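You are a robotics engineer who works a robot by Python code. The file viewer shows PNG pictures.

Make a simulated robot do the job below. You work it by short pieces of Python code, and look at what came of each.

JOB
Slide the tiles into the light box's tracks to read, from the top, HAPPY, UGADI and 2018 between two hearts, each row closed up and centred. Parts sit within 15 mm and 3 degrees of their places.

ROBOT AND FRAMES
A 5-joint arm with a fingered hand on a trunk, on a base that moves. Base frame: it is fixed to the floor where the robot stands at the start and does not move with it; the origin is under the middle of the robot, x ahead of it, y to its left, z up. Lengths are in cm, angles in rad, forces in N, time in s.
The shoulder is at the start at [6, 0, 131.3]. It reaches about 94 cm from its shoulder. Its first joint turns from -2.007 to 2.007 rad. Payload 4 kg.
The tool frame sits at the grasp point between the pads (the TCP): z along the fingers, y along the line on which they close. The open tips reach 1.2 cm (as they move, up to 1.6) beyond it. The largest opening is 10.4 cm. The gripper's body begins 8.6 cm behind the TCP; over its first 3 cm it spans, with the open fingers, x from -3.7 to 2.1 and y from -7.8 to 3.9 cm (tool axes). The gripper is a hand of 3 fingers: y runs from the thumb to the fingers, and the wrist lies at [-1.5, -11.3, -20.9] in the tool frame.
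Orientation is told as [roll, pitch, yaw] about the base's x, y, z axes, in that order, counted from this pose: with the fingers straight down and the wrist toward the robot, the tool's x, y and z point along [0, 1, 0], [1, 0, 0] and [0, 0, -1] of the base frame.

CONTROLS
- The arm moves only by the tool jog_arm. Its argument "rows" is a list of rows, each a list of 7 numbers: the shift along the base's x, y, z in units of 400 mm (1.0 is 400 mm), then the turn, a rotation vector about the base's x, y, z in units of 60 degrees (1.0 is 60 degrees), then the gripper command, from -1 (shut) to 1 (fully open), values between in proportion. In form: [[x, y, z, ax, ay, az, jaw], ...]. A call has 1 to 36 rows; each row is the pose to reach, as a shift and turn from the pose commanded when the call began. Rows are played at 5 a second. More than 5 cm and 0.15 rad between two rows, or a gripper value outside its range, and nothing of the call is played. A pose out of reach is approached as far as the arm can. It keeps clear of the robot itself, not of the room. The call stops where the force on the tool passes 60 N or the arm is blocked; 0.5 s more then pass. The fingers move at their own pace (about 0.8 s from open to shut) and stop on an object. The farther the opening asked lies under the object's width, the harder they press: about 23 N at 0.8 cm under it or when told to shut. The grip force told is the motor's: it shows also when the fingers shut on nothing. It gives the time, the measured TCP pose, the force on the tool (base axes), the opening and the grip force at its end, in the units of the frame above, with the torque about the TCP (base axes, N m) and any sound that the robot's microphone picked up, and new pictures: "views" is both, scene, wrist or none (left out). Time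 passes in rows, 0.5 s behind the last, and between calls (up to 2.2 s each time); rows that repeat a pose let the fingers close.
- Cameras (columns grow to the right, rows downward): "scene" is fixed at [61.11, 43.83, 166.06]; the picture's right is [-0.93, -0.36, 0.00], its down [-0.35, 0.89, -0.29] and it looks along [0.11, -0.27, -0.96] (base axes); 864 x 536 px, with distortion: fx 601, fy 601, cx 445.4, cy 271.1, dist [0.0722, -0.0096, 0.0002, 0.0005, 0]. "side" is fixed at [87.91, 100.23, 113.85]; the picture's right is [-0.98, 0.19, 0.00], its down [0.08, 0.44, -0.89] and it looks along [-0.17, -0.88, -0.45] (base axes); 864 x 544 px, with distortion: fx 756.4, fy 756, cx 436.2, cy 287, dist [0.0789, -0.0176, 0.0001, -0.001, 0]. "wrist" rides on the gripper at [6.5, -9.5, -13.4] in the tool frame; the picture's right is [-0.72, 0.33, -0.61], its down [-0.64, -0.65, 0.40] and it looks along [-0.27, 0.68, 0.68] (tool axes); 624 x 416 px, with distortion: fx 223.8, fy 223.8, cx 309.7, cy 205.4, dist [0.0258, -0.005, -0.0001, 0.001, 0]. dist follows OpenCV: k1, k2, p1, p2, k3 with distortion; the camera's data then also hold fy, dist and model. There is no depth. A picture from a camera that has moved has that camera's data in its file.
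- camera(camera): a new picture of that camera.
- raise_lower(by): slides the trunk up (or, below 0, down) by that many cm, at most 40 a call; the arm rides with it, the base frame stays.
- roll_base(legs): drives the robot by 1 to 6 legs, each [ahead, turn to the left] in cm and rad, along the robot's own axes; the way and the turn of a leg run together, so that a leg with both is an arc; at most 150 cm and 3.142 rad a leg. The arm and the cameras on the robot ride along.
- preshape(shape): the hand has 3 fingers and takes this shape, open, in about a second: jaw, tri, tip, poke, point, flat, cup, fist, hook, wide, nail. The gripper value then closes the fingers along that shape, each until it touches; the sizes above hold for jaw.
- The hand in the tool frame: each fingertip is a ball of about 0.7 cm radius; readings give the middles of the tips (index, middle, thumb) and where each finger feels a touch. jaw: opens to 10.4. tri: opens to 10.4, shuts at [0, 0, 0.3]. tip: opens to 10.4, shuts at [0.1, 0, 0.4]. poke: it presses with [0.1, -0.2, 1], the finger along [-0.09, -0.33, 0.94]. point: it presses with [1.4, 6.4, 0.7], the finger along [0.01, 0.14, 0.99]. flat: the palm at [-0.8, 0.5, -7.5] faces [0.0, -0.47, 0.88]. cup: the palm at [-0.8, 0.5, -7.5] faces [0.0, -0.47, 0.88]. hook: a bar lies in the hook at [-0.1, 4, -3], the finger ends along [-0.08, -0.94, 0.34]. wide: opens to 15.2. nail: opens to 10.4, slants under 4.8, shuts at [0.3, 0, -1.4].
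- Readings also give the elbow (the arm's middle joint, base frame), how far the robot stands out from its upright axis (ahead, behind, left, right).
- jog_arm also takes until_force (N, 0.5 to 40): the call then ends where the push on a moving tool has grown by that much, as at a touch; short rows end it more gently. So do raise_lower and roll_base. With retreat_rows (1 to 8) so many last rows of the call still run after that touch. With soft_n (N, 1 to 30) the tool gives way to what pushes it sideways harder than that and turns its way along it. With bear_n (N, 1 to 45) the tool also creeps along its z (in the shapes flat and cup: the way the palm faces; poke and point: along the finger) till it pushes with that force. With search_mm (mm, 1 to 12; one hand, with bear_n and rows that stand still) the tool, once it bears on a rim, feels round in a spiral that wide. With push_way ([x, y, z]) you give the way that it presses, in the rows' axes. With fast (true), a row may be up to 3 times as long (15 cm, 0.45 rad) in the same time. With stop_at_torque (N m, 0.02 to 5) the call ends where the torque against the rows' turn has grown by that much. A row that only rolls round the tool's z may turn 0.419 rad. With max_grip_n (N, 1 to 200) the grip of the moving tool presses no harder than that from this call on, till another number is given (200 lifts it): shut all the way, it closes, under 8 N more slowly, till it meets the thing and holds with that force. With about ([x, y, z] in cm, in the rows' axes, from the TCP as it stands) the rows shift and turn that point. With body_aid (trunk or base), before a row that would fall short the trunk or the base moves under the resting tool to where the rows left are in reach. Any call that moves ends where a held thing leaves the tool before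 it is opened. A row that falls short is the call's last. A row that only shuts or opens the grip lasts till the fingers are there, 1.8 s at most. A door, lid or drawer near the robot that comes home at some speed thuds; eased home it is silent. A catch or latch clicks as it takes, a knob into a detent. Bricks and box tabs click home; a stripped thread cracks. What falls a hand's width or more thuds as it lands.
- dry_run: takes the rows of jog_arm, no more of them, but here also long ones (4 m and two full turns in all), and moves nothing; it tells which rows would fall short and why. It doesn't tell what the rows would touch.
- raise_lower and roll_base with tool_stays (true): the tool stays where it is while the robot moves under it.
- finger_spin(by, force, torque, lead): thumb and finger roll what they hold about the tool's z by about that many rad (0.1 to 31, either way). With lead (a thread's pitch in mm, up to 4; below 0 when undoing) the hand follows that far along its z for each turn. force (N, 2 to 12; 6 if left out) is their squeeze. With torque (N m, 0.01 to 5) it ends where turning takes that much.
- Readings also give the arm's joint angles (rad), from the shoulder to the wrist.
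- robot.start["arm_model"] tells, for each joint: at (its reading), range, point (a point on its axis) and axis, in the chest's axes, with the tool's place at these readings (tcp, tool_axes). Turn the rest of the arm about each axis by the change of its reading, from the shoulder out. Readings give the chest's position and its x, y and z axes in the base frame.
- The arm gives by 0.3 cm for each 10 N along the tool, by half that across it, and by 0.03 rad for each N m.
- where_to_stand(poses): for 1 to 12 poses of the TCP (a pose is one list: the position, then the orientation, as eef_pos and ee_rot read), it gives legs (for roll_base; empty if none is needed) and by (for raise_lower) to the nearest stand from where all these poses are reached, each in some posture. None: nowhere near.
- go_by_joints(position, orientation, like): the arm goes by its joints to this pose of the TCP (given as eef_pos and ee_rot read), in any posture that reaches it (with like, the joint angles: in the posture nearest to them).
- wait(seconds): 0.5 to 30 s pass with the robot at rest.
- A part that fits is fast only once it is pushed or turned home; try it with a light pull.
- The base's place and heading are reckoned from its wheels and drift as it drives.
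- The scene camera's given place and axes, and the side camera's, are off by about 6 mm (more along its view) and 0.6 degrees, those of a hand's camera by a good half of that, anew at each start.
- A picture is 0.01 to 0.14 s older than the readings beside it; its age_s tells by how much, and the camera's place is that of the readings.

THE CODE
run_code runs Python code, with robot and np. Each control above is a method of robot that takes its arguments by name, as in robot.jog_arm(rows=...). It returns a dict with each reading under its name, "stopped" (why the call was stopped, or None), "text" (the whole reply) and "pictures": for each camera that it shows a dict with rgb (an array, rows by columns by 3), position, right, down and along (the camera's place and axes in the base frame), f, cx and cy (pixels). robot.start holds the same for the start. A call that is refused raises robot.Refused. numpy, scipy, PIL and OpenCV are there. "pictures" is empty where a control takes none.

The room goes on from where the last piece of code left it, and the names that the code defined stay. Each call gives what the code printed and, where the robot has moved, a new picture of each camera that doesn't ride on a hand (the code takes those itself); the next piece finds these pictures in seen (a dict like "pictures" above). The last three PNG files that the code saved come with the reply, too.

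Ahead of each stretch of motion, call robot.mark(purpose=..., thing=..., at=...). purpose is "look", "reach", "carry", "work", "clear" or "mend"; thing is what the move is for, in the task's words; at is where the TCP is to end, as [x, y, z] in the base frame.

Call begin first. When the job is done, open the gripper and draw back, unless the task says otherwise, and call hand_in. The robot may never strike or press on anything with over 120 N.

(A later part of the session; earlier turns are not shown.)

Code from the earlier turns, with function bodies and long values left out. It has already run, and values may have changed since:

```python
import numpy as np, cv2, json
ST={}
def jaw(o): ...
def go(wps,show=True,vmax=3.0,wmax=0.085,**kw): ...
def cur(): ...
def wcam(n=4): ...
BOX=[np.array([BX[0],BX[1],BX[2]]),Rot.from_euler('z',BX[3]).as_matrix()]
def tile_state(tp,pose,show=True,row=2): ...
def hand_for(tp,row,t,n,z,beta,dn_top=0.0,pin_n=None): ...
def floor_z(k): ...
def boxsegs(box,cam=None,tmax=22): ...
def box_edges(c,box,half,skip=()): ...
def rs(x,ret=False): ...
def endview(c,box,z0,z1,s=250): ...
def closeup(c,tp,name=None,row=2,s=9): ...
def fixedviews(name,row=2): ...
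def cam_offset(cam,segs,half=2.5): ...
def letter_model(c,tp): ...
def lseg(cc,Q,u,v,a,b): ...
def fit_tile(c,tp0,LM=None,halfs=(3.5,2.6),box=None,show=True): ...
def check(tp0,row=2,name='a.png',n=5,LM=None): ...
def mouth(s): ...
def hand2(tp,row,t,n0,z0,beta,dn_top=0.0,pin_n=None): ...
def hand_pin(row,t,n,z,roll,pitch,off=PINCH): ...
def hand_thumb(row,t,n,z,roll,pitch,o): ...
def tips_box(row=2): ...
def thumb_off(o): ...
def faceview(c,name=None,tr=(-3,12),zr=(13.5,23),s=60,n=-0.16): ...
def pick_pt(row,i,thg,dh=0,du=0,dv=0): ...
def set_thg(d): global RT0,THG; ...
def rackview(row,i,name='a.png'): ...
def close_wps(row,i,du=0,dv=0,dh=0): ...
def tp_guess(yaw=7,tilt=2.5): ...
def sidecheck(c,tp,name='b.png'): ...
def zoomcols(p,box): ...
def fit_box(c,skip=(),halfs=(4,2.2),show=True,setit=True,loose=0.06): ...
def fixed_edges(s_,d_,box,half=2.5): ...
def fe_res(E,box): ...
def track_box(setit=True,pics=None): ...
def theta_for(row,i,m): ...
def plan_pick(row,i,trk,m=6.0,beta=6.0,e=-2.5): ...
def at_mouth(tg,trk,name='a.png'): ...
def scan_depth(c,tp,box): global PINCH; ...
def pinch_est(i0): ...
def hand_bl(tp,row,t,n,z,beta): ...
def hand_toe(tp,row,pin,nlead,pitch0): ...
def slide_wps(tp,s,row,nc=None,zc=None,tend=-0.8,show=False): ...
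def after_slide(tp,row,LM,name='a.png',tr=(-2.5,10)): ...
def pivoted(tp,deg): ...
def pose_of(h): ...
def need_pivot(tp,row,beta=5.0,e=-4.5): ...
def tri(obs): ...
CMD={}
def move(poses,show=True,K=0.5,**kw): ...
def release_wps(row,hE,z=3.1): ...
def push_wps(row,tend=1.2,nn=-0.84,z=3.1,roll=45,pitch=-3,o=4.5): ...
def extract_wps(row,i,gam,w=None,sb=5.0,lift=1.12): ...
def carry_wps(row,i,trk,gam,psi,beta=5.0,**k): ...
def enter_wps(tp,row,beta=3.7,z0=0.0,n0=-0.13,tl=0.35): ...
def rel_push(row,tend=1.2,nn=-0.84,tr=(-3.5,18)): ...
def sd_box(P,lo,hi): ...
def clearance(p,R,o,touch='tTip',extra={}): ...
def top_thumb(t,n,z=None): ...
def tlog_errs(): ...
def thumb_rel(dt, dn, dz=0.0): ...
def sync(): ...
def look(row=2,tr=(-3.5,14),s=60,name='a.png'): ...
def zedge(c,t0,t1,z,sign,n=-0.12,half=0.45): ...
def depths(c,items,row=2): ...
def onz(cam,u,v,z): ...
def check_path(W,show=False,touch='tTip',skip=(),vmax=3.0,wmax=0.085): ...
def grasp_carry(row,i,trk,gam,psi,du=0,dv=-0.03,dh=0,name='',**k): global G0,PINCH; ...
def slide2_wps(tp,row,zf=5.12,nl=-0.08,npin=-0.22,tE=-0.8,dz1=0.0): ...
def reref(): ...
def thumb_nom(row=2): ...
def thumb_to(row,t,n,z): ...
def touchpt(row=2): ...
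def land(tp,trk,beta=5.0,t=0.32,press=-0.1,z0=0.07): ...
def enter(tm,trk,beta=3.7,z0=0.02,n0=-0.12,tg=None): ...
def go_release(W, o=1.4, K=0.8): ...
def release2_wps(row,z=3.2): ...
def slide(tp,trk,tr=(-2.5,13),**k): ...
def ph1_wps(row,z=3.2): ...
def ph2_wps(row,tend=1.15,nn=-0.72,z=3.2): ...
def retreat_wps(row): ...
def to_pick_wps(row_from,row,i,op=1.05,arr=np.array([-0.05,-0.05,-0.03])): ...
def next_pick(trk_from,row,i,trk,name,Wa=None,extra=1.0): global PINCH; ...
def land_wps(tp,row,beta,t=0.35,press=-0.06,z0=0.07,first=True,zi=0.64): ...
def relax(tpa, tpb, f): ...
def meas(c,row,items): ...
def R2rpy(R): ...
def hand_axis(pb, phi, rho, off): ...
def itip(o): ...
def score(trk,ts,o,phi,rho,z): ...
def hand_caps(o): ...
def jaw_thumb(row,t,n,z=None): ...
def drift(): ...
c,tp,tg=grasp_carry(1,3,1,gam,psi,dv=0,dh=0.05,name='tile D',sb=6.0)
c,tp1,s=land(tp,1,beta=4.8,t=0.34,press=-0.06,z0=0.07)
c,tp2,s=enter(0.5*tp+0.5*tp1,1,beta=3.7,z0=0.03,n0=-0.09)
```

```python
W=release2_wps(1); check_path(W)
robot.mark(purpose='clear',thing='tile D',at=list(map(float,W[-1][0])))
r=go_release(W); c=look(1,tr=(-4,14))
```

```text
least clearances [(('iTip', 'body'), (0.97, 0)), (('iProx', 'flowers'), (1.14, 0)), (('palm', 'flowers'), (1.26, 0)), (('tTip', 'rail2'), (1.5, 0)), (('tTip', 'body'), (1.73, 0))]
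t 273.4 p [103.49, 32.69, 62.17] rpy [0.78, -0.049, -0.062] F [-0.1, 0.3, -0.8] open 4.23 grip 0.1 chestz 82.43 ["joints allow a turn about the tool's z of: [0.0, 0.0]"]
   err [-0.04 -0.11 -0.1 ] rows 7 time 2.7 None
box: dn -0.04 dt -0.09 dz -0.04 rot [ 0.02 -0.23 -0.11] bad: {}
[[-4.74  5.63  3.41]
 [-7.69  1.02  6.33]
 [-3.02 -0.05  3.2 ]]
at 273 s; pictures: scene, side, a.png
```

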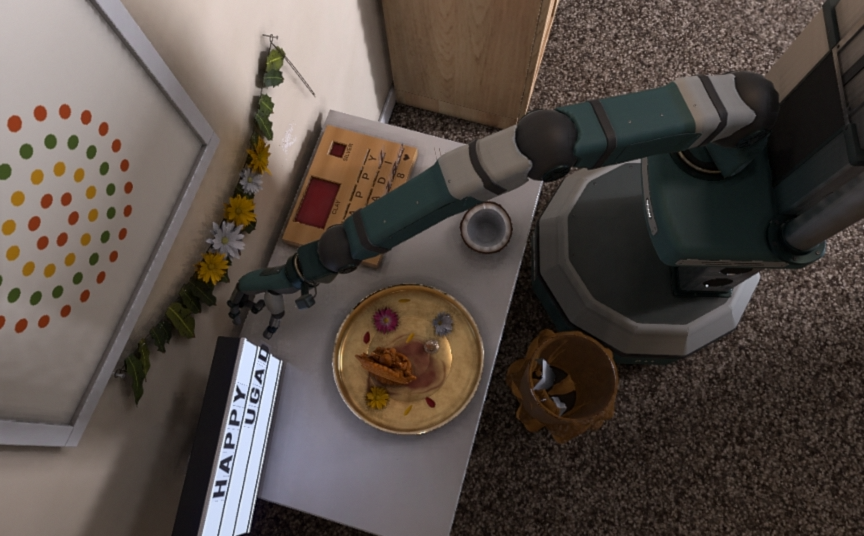

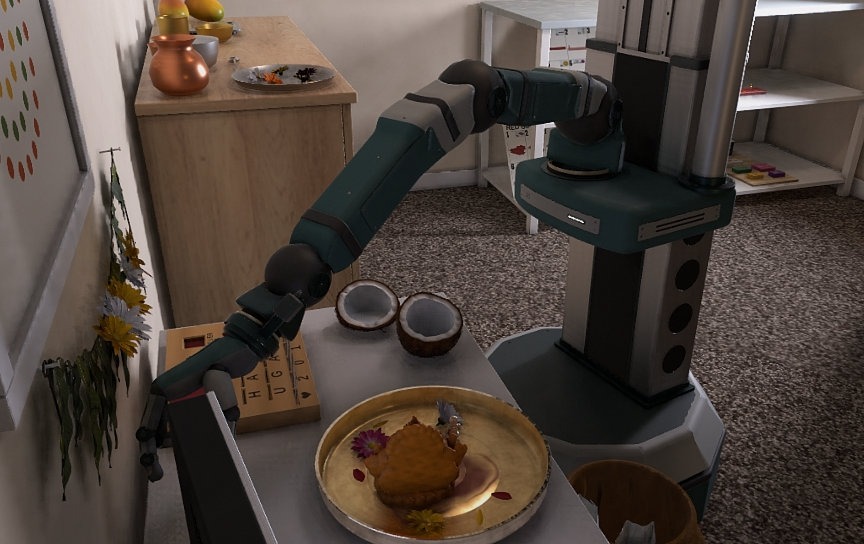

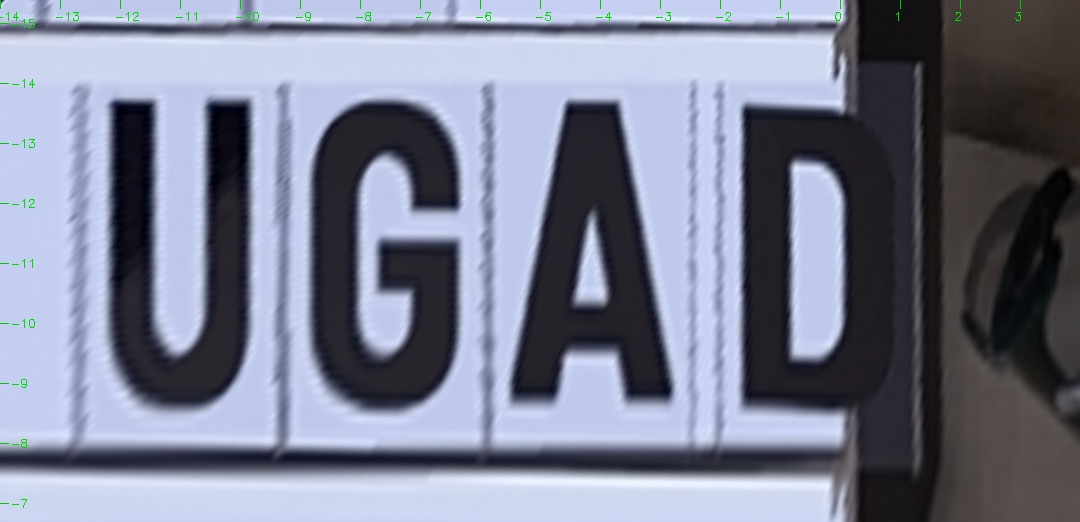

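```python
meas(c,1,[('U',(10.0,10.4),13.7,(10.8,11.3),8.6),('G',(7.3,7.7),13.7,(7.3,7.7),8.55),('A',(3.85,4.4),13.7,(2.95,3.35),8.7),('D',(0.9,1.4),13.65,(0.9,1.4),8.68)])
W=ph1_wps(1)
robot.mark(purpose='work',thing='tile D',at=list(map(float,hand_thumb(1,2.3,-0.72,3.2,53,-3,4.5)[0])))
r=go(W,until_force=5,K=0.8); c=look(1,tr=(-4,14)); print(touchpt(1),thumb_nom(1))
```

```text
{'U': (13.73, 8.582, 11.156), 'G': (13.731, 8.557, 11.144), 'A': (13.717, 8.702, 11.21), 'D': (13.639, 8.591, 11.115)} slope 1.52
t 274.6 p [102.8, 34.71, 62.25] rpy [0.784, -0.055, -0.037] F [0.5, 0.0, 1.0] open 4.23 grip 0.0 chestz 82.43 ["joints allow a turn about the tool's z of: [0.0, 0.0]"]
   err [0.01 0.17 0.09] [-0.05 -0.17  0.22] tips [[0.0, 2.97, 0.37], [-0.86, -0.37, -4.79], [-0.05, -2.97, 0.24]] stopped None
box: dn -0.12 dt 0.05 dz 0.02 rot [-0.02 -0.29  0.02] bad: {}
[[-2.7   5.58  3.46]
 [-5.77  1.01  6.34]
 [-1.11 -0.14  3.22]]
None [-0.99 -0.21  3.23]
at 275 s; pictures: scene, side, a.png
```

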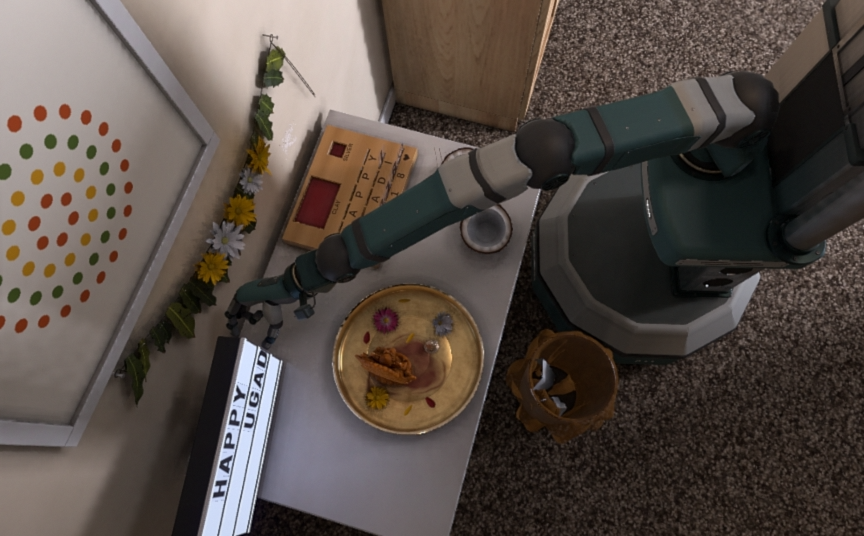

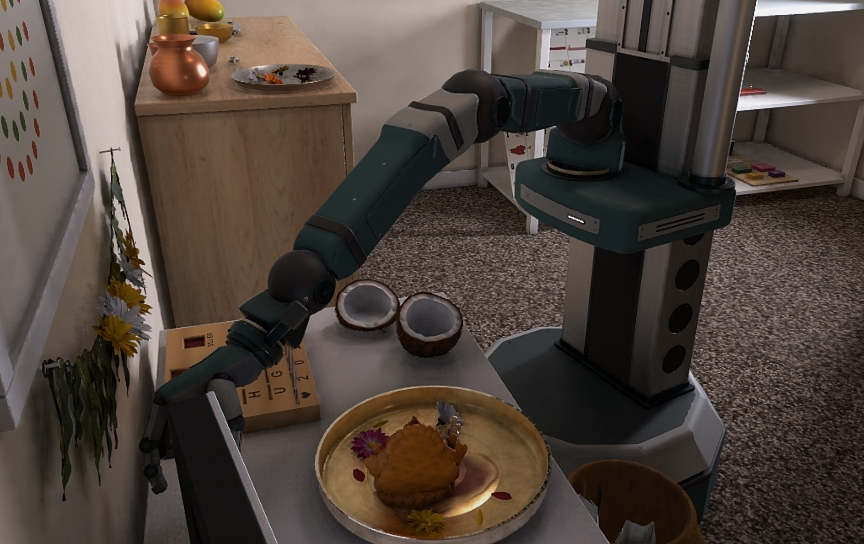

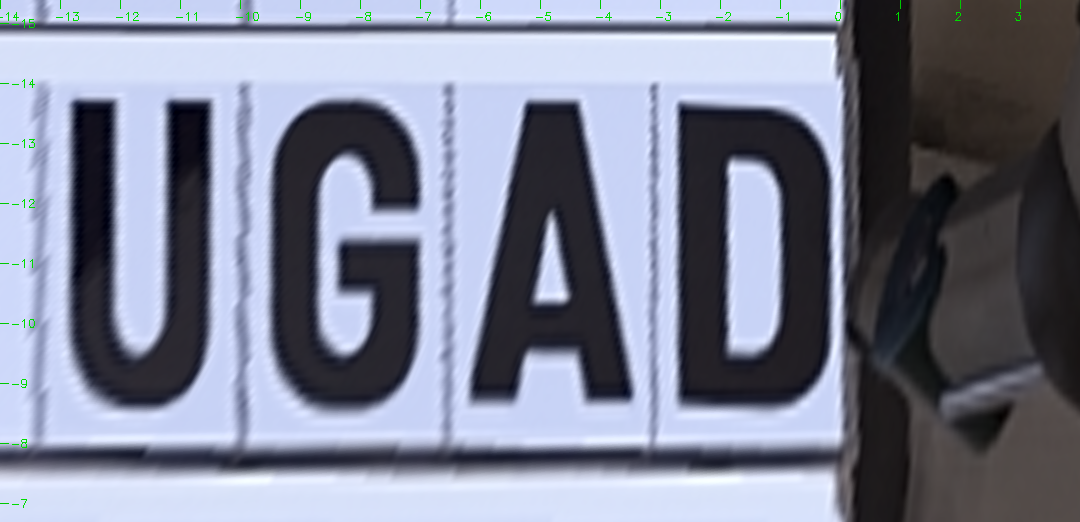

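```python
def ph2b_wps(row,tend=2.3,nn=-0.75,z=3.2,r1=54):
    return [(*hand_thumb(row,-0.6,-0.62,z,45,-3,4.5),1),(*hand_thumb(row,0.0,nn-0.03,z,46,-3,4.5),1),(*hand_thumb(row,tend,nn,z,r1,-3,4.5),4)]
W=ph2b_wps(1); check_path(W,True)
```

```text
0 [-1.7  2.2 11.2] [45. -3. -2.] reach 66.6 [(('tTip', 'body'), 1.05), (('palm', 'flowers'), 1.7), (('tMid', 'body'), 1.7)]
1 [-1.1  2.1 11.2] [46. -3. -2.] reach 66.6 [(('tTip', 'body'), 0.91), (('iTip', 'body'), 1.35), (('tMid', 'body'), 1.52)]
2 [-0.5  2.  11.2] [48. -3. -3.] reach 66.5 [(('iTip', 'body'), 0.85), (('tTip', 'body'), 0.85), (('tMid', 'body'), 1.35)]
3 [ 0.3  2.  11.2] [51. -3. -3.] reach 66.5 [(('iTip', 'body'), 0.51), (('tTip', 'body'), 0.85), (('tMid', 'body'), 1.31)]
4 [ 0.8  2.  11.2] [53. -3. -4.] reach 66.5 [(('iTip', 'body'), 0.47), (('tTip', 'body'), 0.84), (('iMid', 'body'), 1.06)]
5 [ 1.1  2.1 11.2] [54. -3. -4.] reach 66.5 [(('iTip', 'body'), 0.48), (('tTip', 'body'), 0.83), (('iMid', 'body'), 0.95)]
least clearances [(('iTip', 'body'), (0.47, 4)), (('tTip', 'body'), (0.83, 5)), (('iMid', 'body'), (0.95, 5)), (('mTip', 'body'), (1.21, 5)), (('mMid', 'body'), (1.21, 5))]
at 275 s; pictures: none, as the robot has not moved
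```

```python
r=go(W,until_force=5,K=0.8); c=look(1,tr=(-2,17.5),s=55); print(touchpt(1),thumb_nom(1))
```

```text
t 276.5 p [101.49, 37.6, 61.97] rpy [0.943, -0.051, -0.078] F [0.0, -0.1, 0.3] open 4.27 grip 0.1 chestz 82.43 ["joints allow a turn about the tool's z of: [0.0, 0.0]"]
   err [ 0.03 -0.06 -0.13] [ 0.06  0.1  -0.11] tips [[0.0, 2.97, 0.37], [-0.86, -0.37, -4.79], [-0.05, -2.97, 0.24]] stopped None
box: dn 0.07 dt -0.00 dz -0.10 rot [-0.01 -0.31 -0.05] bad: {'back': -0.49}
[[ 0.36  4.8   3.4 ]
 [-2.94  0.02  5.59]
 [ 2.17 -0.86  3.17]]
None [ 2.3  -0.92  3.19]
at 276 s; pictures: scene, side, a.png
```

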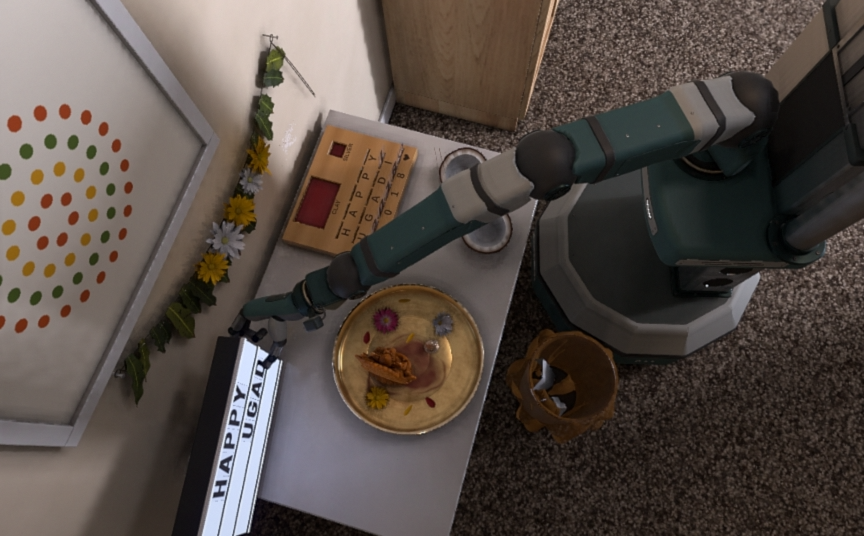

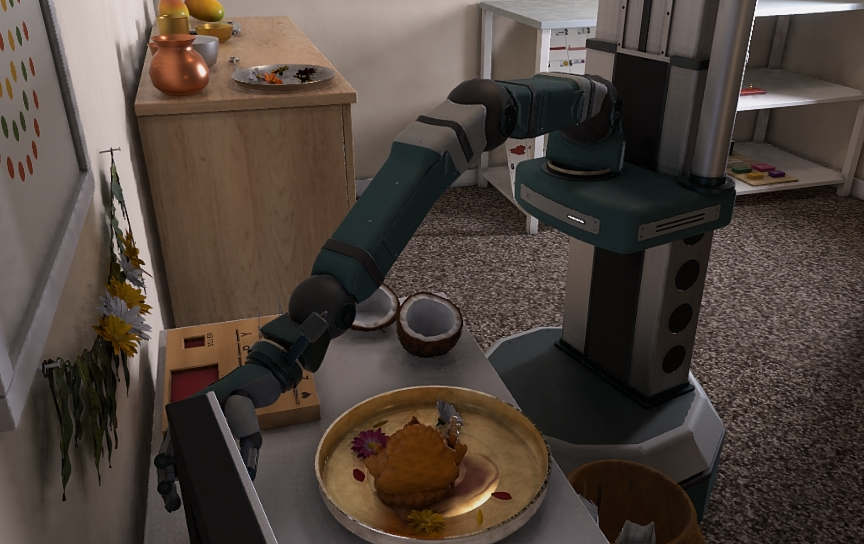

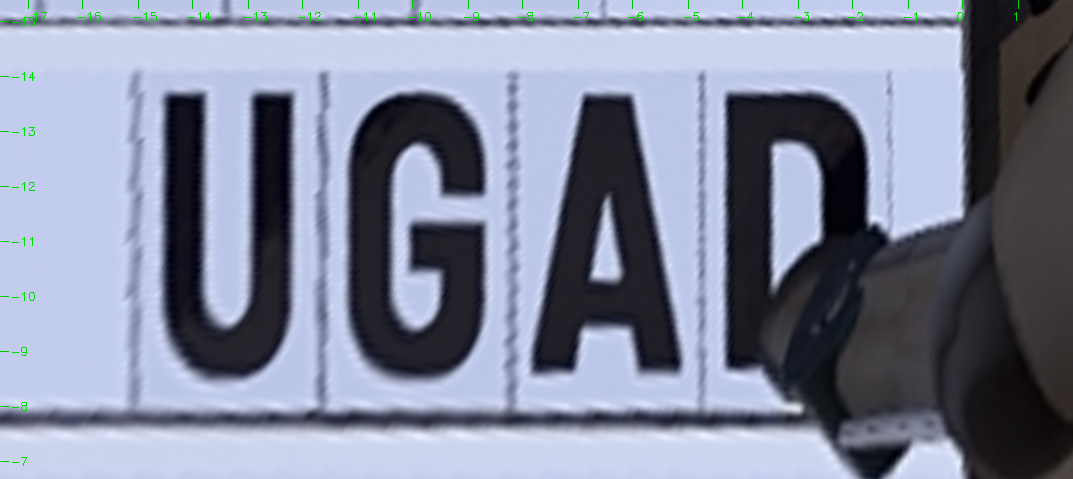

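```python
sync(); tn=thumb_nom(1); print(tn,tips_box(1))
for ro in (54,56,58,60):
    for pi_ in (-3,0,3):
        h=hand_thumb(1,3.3,-0.78,3.2,ro,pi_,4.5); print(ro,pi_,clearance(*pose_of(h),4.5)[:4])
```

```text
[ 2.3  -0.92  3.19] [[ 0.36  4.8   3.4 ]
 [-2.94  0.02  5.59]
 [ 2.17 -0.86  3.17]]
54 -3 [(('mTip', 'body'), 0.19), (('mMid', 'body'), 0.19), (('iTip', 'body'), 0.47), (('iMid', 'body'), 0.68)]
54 0 [(('mTip', 'body'), 0.26), (('mMid', 'body'), 0.26), (('iTip', 'body'), 0.44), (('iMid', 'body'), 0.69)]
54 3 [(('mTip', 'body'), 0.32), (('mMid', 'body'), 0.32), (('iTip', 'body'), 0.39), (('iMid', 'body'), 0.67)]
56 -3 [(('mTip', 'body'), 0.26), (('mMid', 'body'), 0.26), (('iTip', 'body'), 0.44), (('iMid', 'body'), 0.64)]
56 0 [(('mTip', 'body'), 0.32), (('mMid', 'body'), 0.32), (('iTip', 'body'), 0.41), (('iMid', 'body'), 0.65)]
56 3 [(('iTip', 'body'), 0.36), (('mTip', 'body'), 0.38), (('mMid', 'body'), 0.38), (('iMid', 'body'), 0.62)]
58 -3 [(('mTip', 'body'), 0.32), (('mMid', 'body'), 0.32), (('iTip', 'body'), 0.42), (('iMid', 'body'), 0.6)]
58 0 [(('mTip', 'body'), 0.37), (('mMid', 'body'), 0.37), (('iTip', 'body'), 0.39), (('iMid', 'body'), 0.61)]
58 3 [(('iTip', 'body'), 0.34), (('mTip', 'body'), 0.42), (('mMid', 'body'), 0.42), (('iMid', 'body'), 0.59)]
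60 -3 [(('mTip', 'body'), 0.37), (('mMid', 'body'), 0.37), (('iTip', 'body'), 0.4), (('iMid', 'body'), 0.57)]
60 0 [(('iTip', 'body'), 0.37), (('mTip', 'body'), 0.42), (('mMid', 'body'), 0.42), (('iMid', 'body'), 0.58)]
60 3 [(('iTip', 'body'), 0.32), (('mTip', 'body'), 0.47), (('mMid', 'body'), 0.47), (('iMid', 'body'), 0.57)]
at 276 s; pictures: none, as the robot has not moved
```

```python
W=[(*thumb_rel(0.02,0.15,0),2),(*thumb_rel(1.08,0.17,0),3)]
r=go(W,until_force=4,K=1.0); c=look(1,tr=(-2,17.5),s=55); print(touchpt(1),thumb_nom(1))
```

```text
t 277.8 p [101.48, 38.77, 62.09] rpy [0.945, -0.05, -0.066] F [0.3, -0.8, 0.4] open 4.55 grip 0.0 chestz 82.43 ['touch: [-, [-0.54, 0.09, -2.48], [0.08, -2.51, 0.52]]', "joints allow a turn about the tool's z of: [0.0, 0.0]"]
   err [0.1  0.09 0.08] [0.13 0.09 0.01] tips [[0.0, 2.97, 0.37], [-0.86, -0.37, -4.79], [-0.02, -3.11, 0.34]] stopped None
box: dn 0.18 dt 0.01 dz 0.01 rot [ 0.09 -0.35  0.26] bad: {'back': -0.57}
[[ 1.52  4.99  3.37]
 [-1.81  0.24  5.56]
 [ 3.44 -0.77  3.1 ]]
[array([-0.02,  1.38,  4.48]), array([ 3.44, -0.14,  3.11])] [ 3.42 -0.74  3.17]
at 278 s; pictures: scene, side, a.png
```

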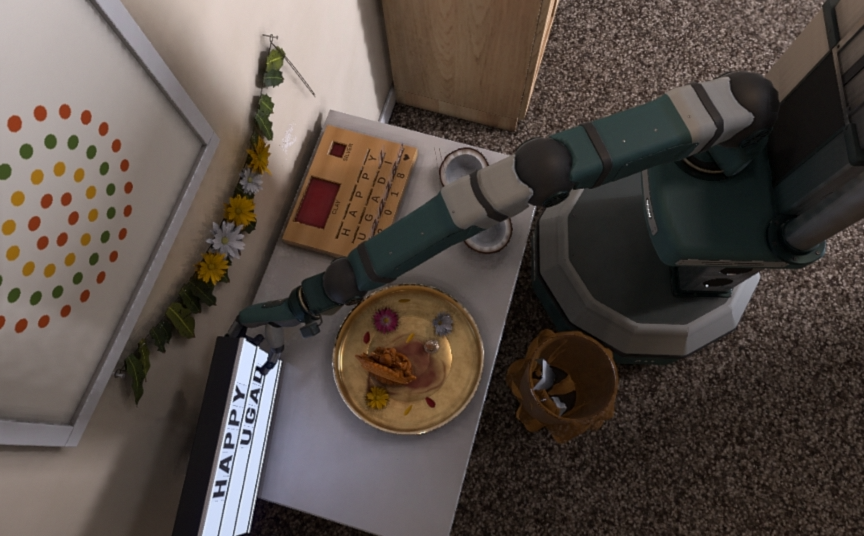

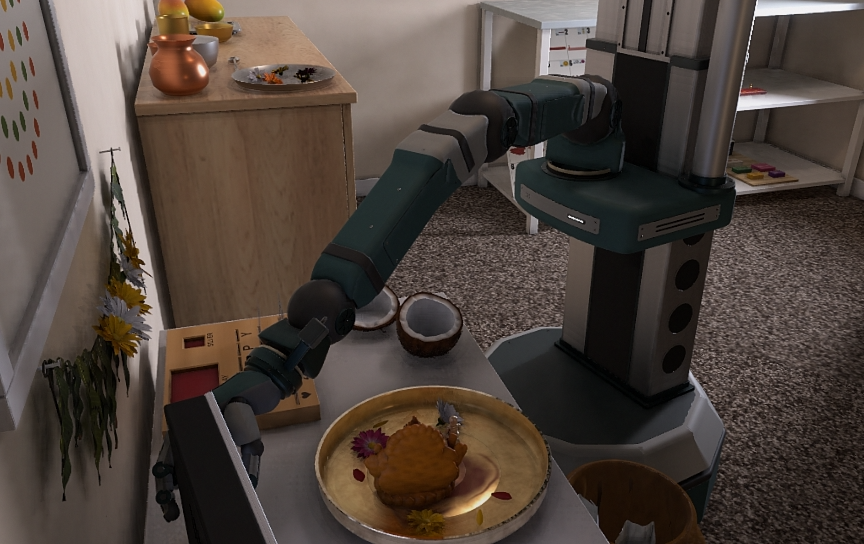

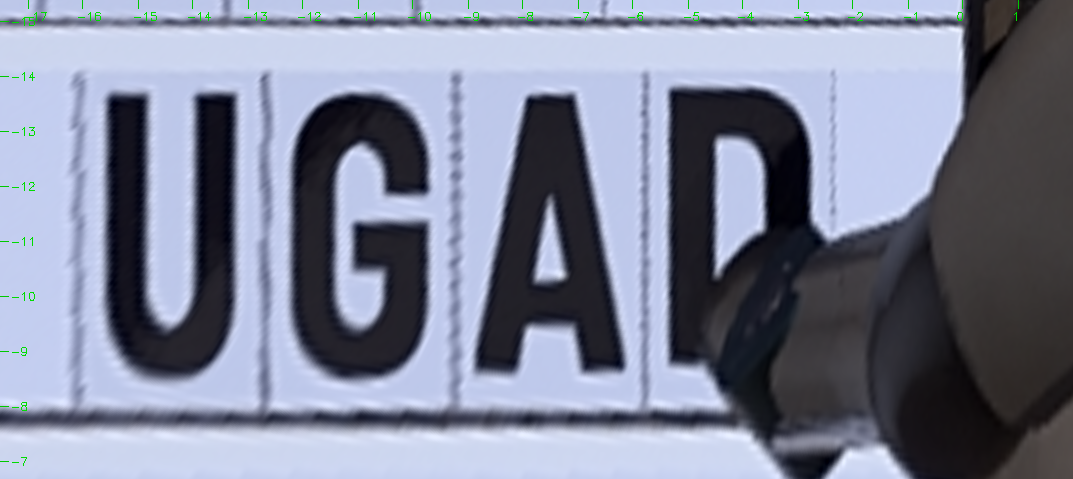

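```python
reref(); c=wcam(4); fit_box(c); sync()
def retreat2_wps(row,o=5.4):
    p,R=cur(); ro,pi_=ST['ee_rot'][:2]
    return [(CMD['p'].copy(),ro,pi_,jaw(o),1),(CMD['p']+BOX[1]@np.array([0,-0.2,0]),ro,pi_,jaw(o),1),(*hand_thumb(row,-1.2,-1.45,3.4,48,-3,o-0.3),3)]
Wa=retreat2_wps(1); check_path(Wa,True)
gam,psi=next_pick(1,1,4,1,'tile I',Wa=Wa)
```

```text
box: dn -0.05 dt -0.02 dz -0.02 rot [ 0.1  -0.28  0.04] bad: {'back': -0.62}
0 [ 2.2  2.1 11.2] [54. -3. -4.] reach 67.4 [(('mTip', 'body'), 0.09), (('mMid', 'body'), 0.09), (('iTip', 'body'), 0.94)]
1 [ 2.   2.1 11.2] [54. -3. -4.] reach 67.3 [(('mTip', 'body'), 0.29), (('mMid', 'body'), 0.29), (('iTip', 'body'), 0.94)]
2 [ 0.7  1.9 11.2] [53. -3. -4.] reach 66.7 [(('iTip', 'body'), 0.79), (('tTip', 'body'), 1.36), (('iMid', 'body'), 1.42)]
3 [-1.4  1.8 11.4] [50. -3. -4.] reach 65.9 [(('tTip', 'body'), 1.56), (('iTip', 'body'), 1.8), (('tMid', 'body'), 2.17)]
4 [-2.5  1.7 11.4] [48. -3. -4.] reach 65.5 [(('tTip', 'body'), 2.12), (('palm', 'flowers'), 2.34), (('iProx', 'flowers'), 2.43)]
least clearances [(('mTip', 'body'), (0.09, 0)), (('mMid', 'body'), (0.09, 0)), (('iTip', 'body'), (0.79, 2)), (('iMid', 'body'), (1.02, 0)), (('mProx', 'body'), (1.05, 0))]
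theta 9.1 gamma 19.0
least clearances [(('iTip', 'rack'), (-2.35, 25)), (('tTip', 'rack'), (-2.28, 25)), (('iMid', 'rack'), (-1.14, 25)), (('tMid', 'rack'), (-0.5, 25)), (('mTip', 'body'), (0.09, 0))]
t 283.5 p [96.93, -10.46, 57.3] rpy [0.157, -0.005, -0.029] F [0.5, -0.1, -0.3] open 0.96 grip 0.2 chestz 82.43 ["joints allow a turn about the tool's z of: [0.0, 0.0]"]
   err [-0.05 -0.08 -0.06] [-0.06 -0.39  0.18] tips [[0.11, 1.16, 0.39], [-0.86, -0.37, -4.79], [0.0, -1.34, 0.29]] stopped None
pinch in rack [9.72 4.72 3.52] slot ('I', 8.62, 4.72) misalign 5.9
box moved: n 1.233 t 1.705 yaw 2.29 {}
at 283 s; pictures: scene, side, a.png
```

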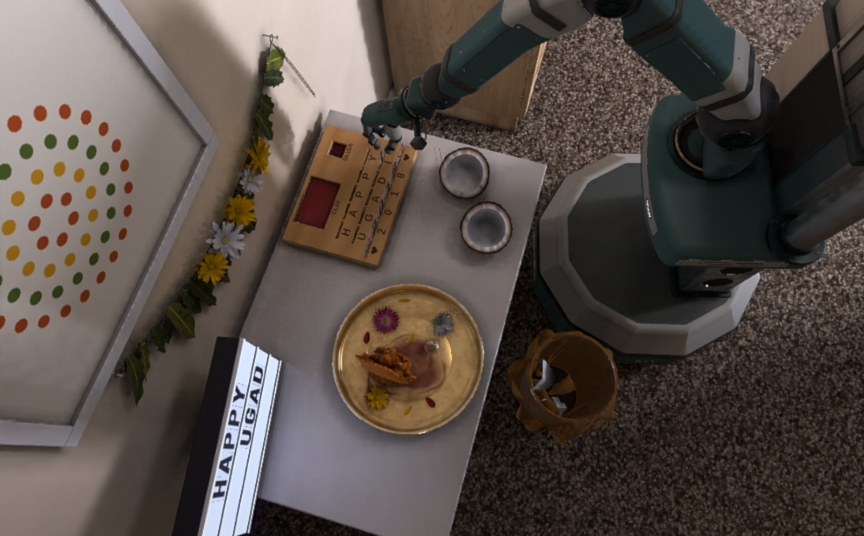

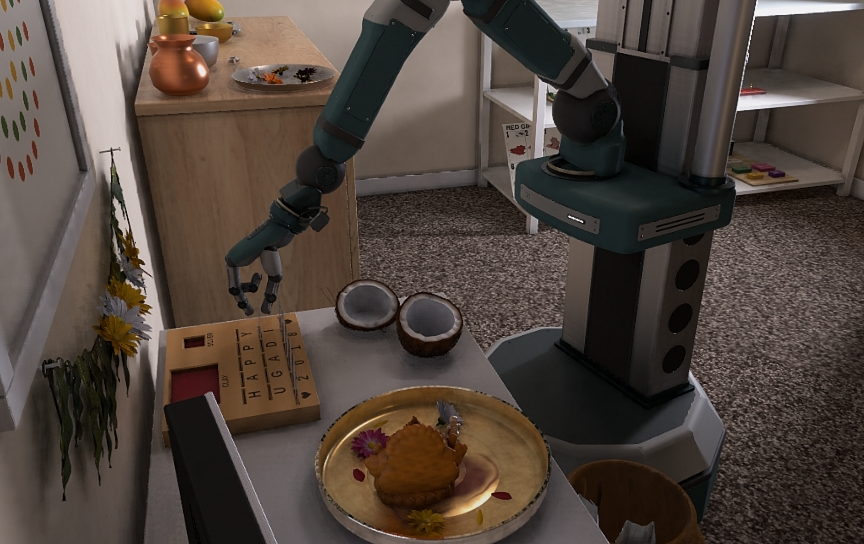

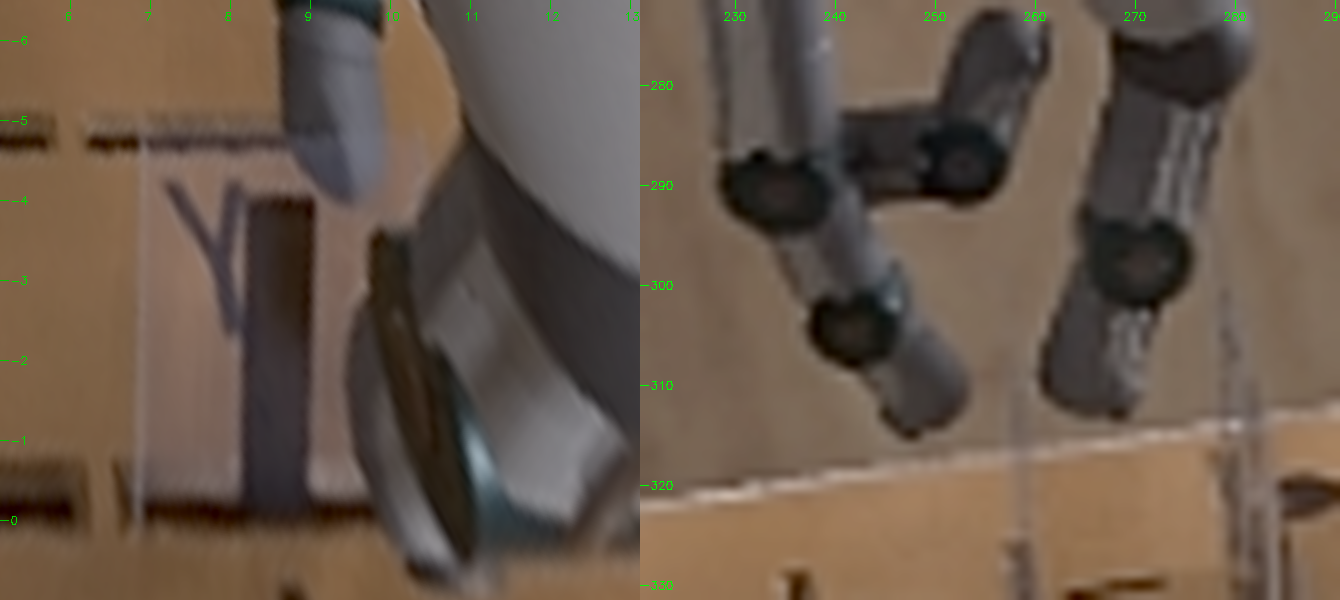

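```python
c,tp,tg=grasp_carry(1,4,1,gam,psi,dv=0,dh=0.05,name='tile I',sb=6.0); LM=letter_model(c,tp)
```

```text
t 284.9 p [97.01, -10.49, 57.45] rpy [0.159, -0.007, -0.029] F [-0.3, 0.4, 1.1] open 0.0 grip 2.7 chestz 82.43 ['mean force: [0.09, 0.27, 0.13]', 'touch: [[0.09, 0.22, 0.31], -, [0.05, 0.1, 0.3]]', "joints allow a turn about the tool's z of: [0.0, 0.0]"]
   err [ 0.08 -0.04  0.04] [-0.   -0.44  0.21] tips [[0.17, 0.67, 0.38], [-0.87, -0.47, -5.06], [0.04, -0.58, 0.24]] stopped None
pinch in rack [9.74 4.8  3.64] slot ('I', 8.62, 4.72) misalign 5.9
PINCH [0.1  0.13 0.31]
extract: w 2.76 sideways -2.07
least clearances [(('iTip', 'rack'), (-2.07, 0)), (('tTip', 'rack'), (-2.02, 0)), (('iMid', 'rack'), (-0.85, 0)), (('tMid', 'rack'), (-0.25, 0)), (('mTip', 'rack'), (1.07, 0))]
t 290.4 p [99.95, 31.77, 64.07] rpy [0.6, -0.002, 0.045] F [0.1, -0.1, 0.5] open 0.0 grip 2.9 chestz 82.43 ['touch: [[0.11, 0.18, 0.44], -, [0.08, 0.11, 0.27]]', "joints allow a turn about the tool's z of: [0.0, 0.0]"]
   err [-0.04  0.16 -0.07] [ 0.07  0.27 -0.07] tips [[0.17, 0.67, 0.38], [-0.9, -0.42, -5.32], [0.04, -0.58, 0.24]] stopped None
PINCH [0.1  0.14 0.33]
box: dn -0.01 dt -0.00 dz 0.09 rot [ 0.04 -0.25 -0.01] bad: {}
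tile: in-plane -18.1 tilt 2.6 yaw 5.3 | pinch 0.62 from right, 1.57 from top | mad 0.08 out 0 n [9, 5, 8, 8] 0
  BL [-0.65 -0.59  0.46] TL [-1.45 -0.66  7.03] pinch [-3.99 -0.95  5.14] beta 6.9 toe-out -6.5
beta 3.5 toe-out -3.1 [30.89 -0.48]
beta 5 toe-out -4.4 [32.39 -0.32]
at 290 s; pictures: scene, side, b.png, a.png
```

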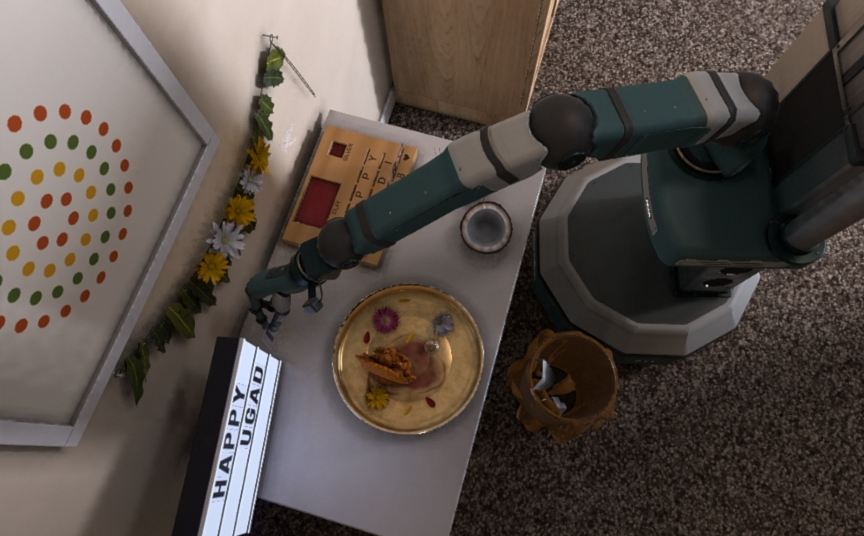

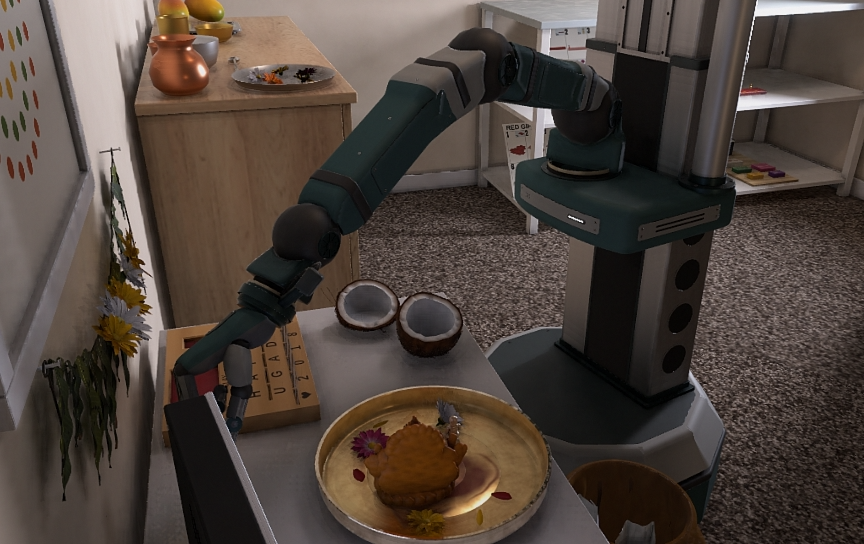

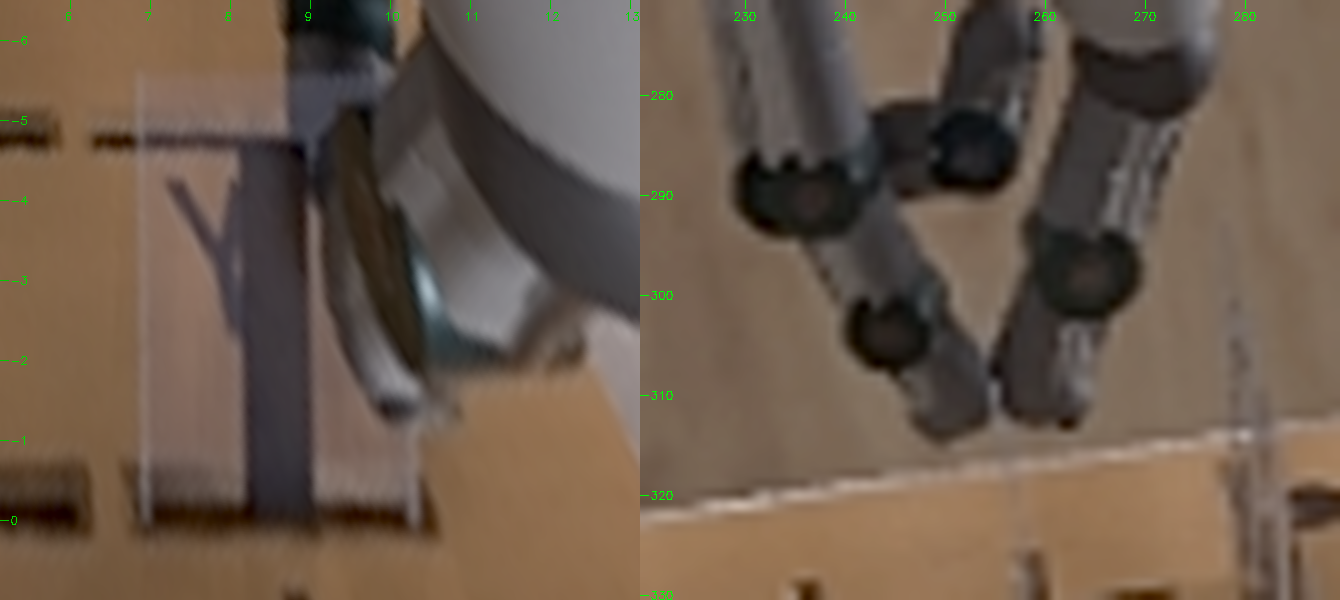

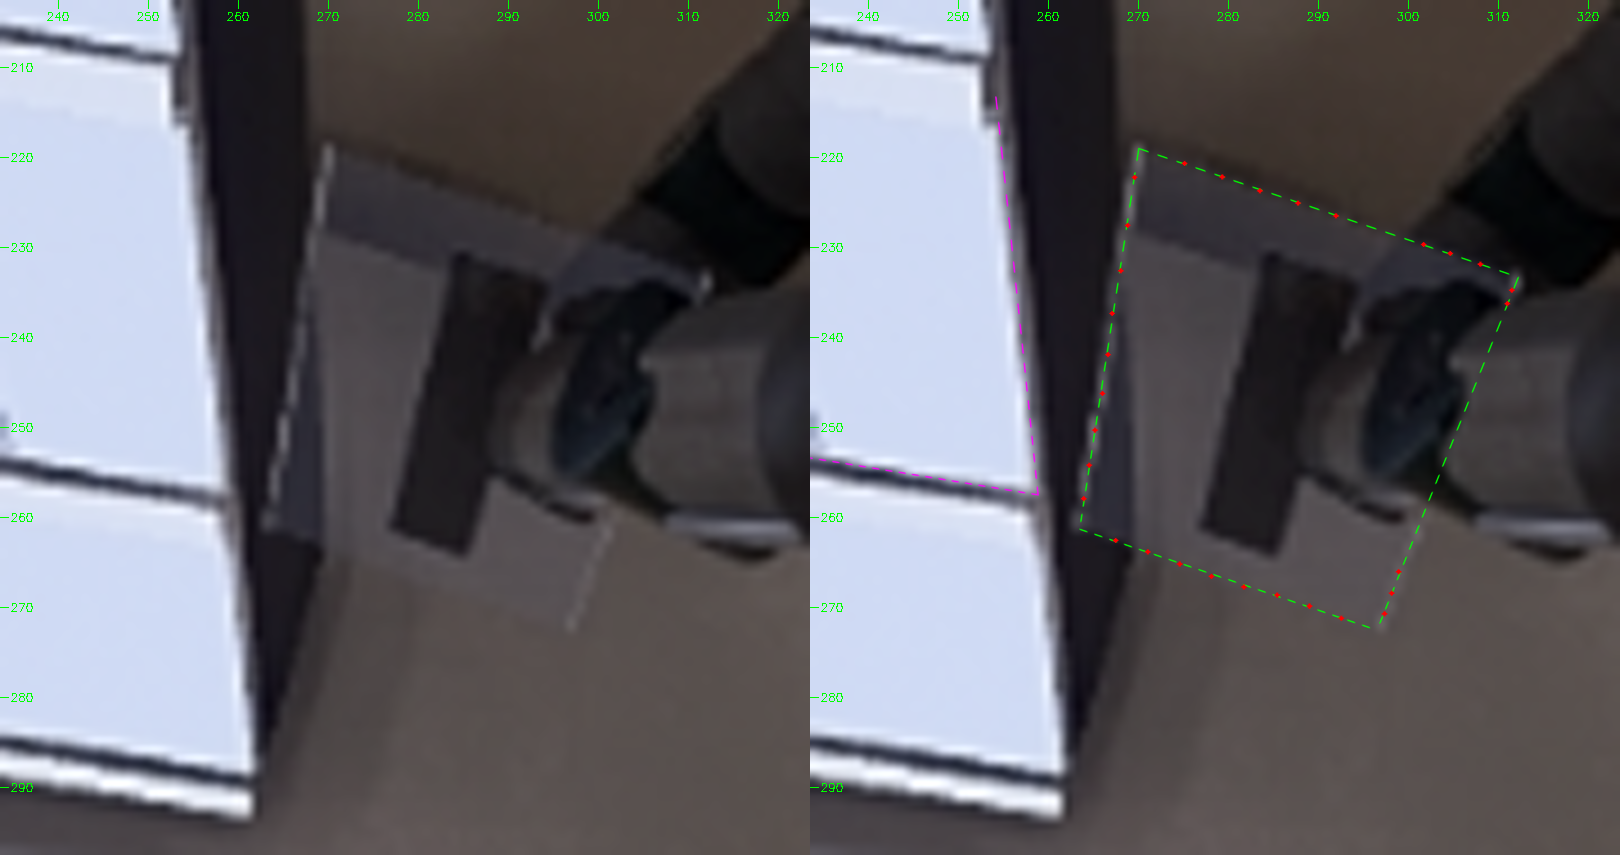

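```python
c,tp1,s=land(tp,1,beta=4.8,t=0.34,press=-0.06,z0=0.07)
```

```text
t 292.3 p [100.35, 33.01, 63.89] rpy [0.558, -0.005, 0.087] F [-0.8, 0.3, 0.3] open 0.0 grip 3.5 chestz 82.43 ['touch: [[0.15, 0.21, 0.41], -, [0.14, 0.1, 0.41]]', "joints allow a turn about the tool's z of: [0.0, 0.0]"]
   err [ 0.06 -0.07  0.07] [-0.22  0.08  0.1 ] tips [[0.17, 0.67, 0.38], [-0.9, -0.42, -5.32], [0.04, -0.58, 0.24]] stopped None
box: dn -0.03 dt -0.03 dz -0.01 rot [-0.03 -0.21  0.03] bad: {}
tile: in-plane -17.6 tilt 3.2 yaw 6.6 | pinch 0.62 from right, 1.57 from top | mad 0.04 out 0 n [0, 5, 8, 7] 15
  BL [ 0.34 -0.07  0.28] TL [-0.24 -0.07  6.87] pinch [-2.85 -0.2   5.07] beta 5.1 toe-out -2.8
(array([ 0.  , -0.09,  0.25]), array([ 0.  , -0.05,  6.9 ]))
at 292 s; pictures: scene, side, a.png
```

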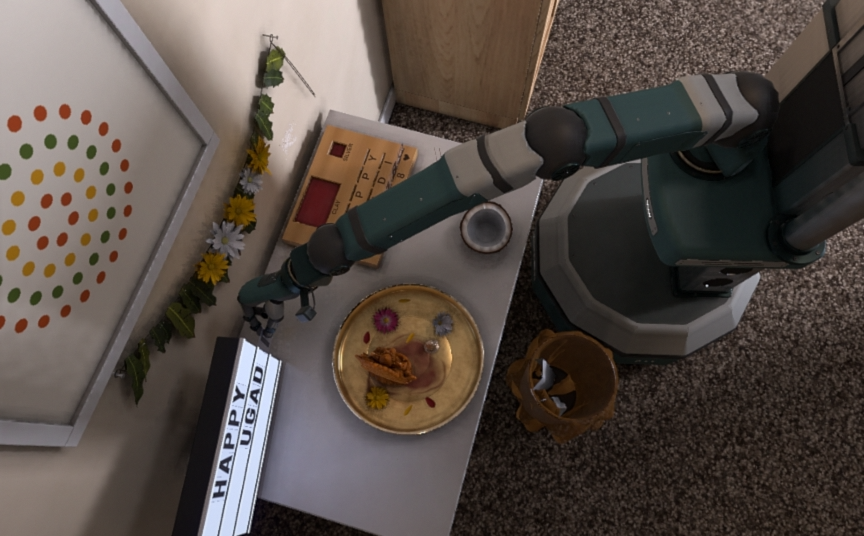

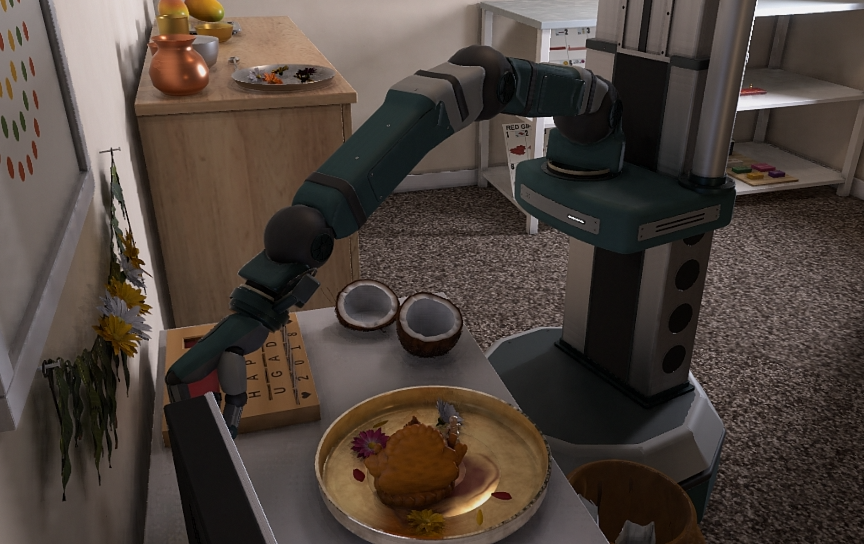

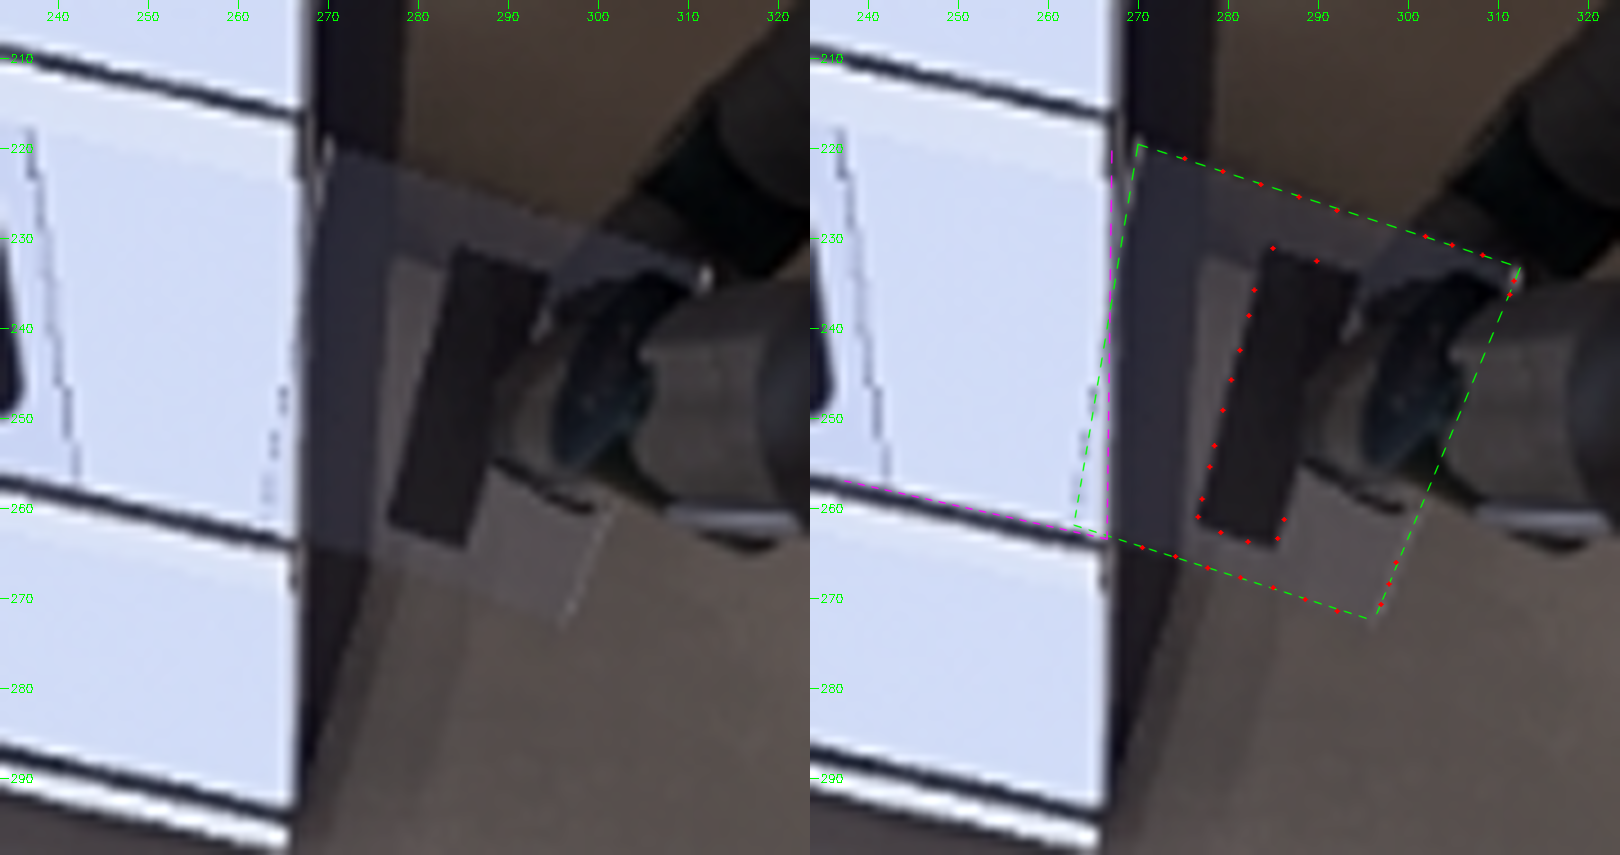

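```python
tm=0.5*tp+0.5*tp1
We=enter_wps(tm,1,beta=3.9,z0=0.04,n0=-0.09)
r=go(We[:1],until_force=4,K=0.8)
c,tp1b,s=check(tm,1,'a.png',LM=LM); print(mouth(s))
```

```text
t 293.1 p [100.34, 33.08, 63.78] rpy [0.541, -0.008, 0.103] F [0.0, -0.3, 0.4] open 0.0 grip 2.8 chestz 82.43 ['touch: [[0.2, 0.17, 0.4], -, [0.09, 0.17, 0.36]]', "joints allow a turn about the tool's z of: [0.0, 0.0]"]
   err [-0.04  0.01  0.05] [-0.06  0.05  0.09] tips [[0.17, 0.67, 0.38], [-0.9, -0.42, -5.32], [0.04, -0.58, 0.24]] stopped None
box: dn -0.05 dt -0.05 dz -0.01 rot [ 0.   -0.16  0.03] bad: {}
tile: in-plane -17.5 tilt 2.7 yaw 5.6 | pinch 0.63 from right, 1.58 from top | mad 0.03 out 0 n [0, 5, 8, 6] 15
  BL [ 0.41 -0.07  0.13] TL [-0.08 -0.07  6.73] pinch [-2.71 -0.21  4.96] beta 4.2 toe-out -2.9
(array([ 0.  , -0.09,  0.1 ]), array([ 0.  , -0.07,  6.74]))
at 293 s; pictures: scene, side, a.png
```

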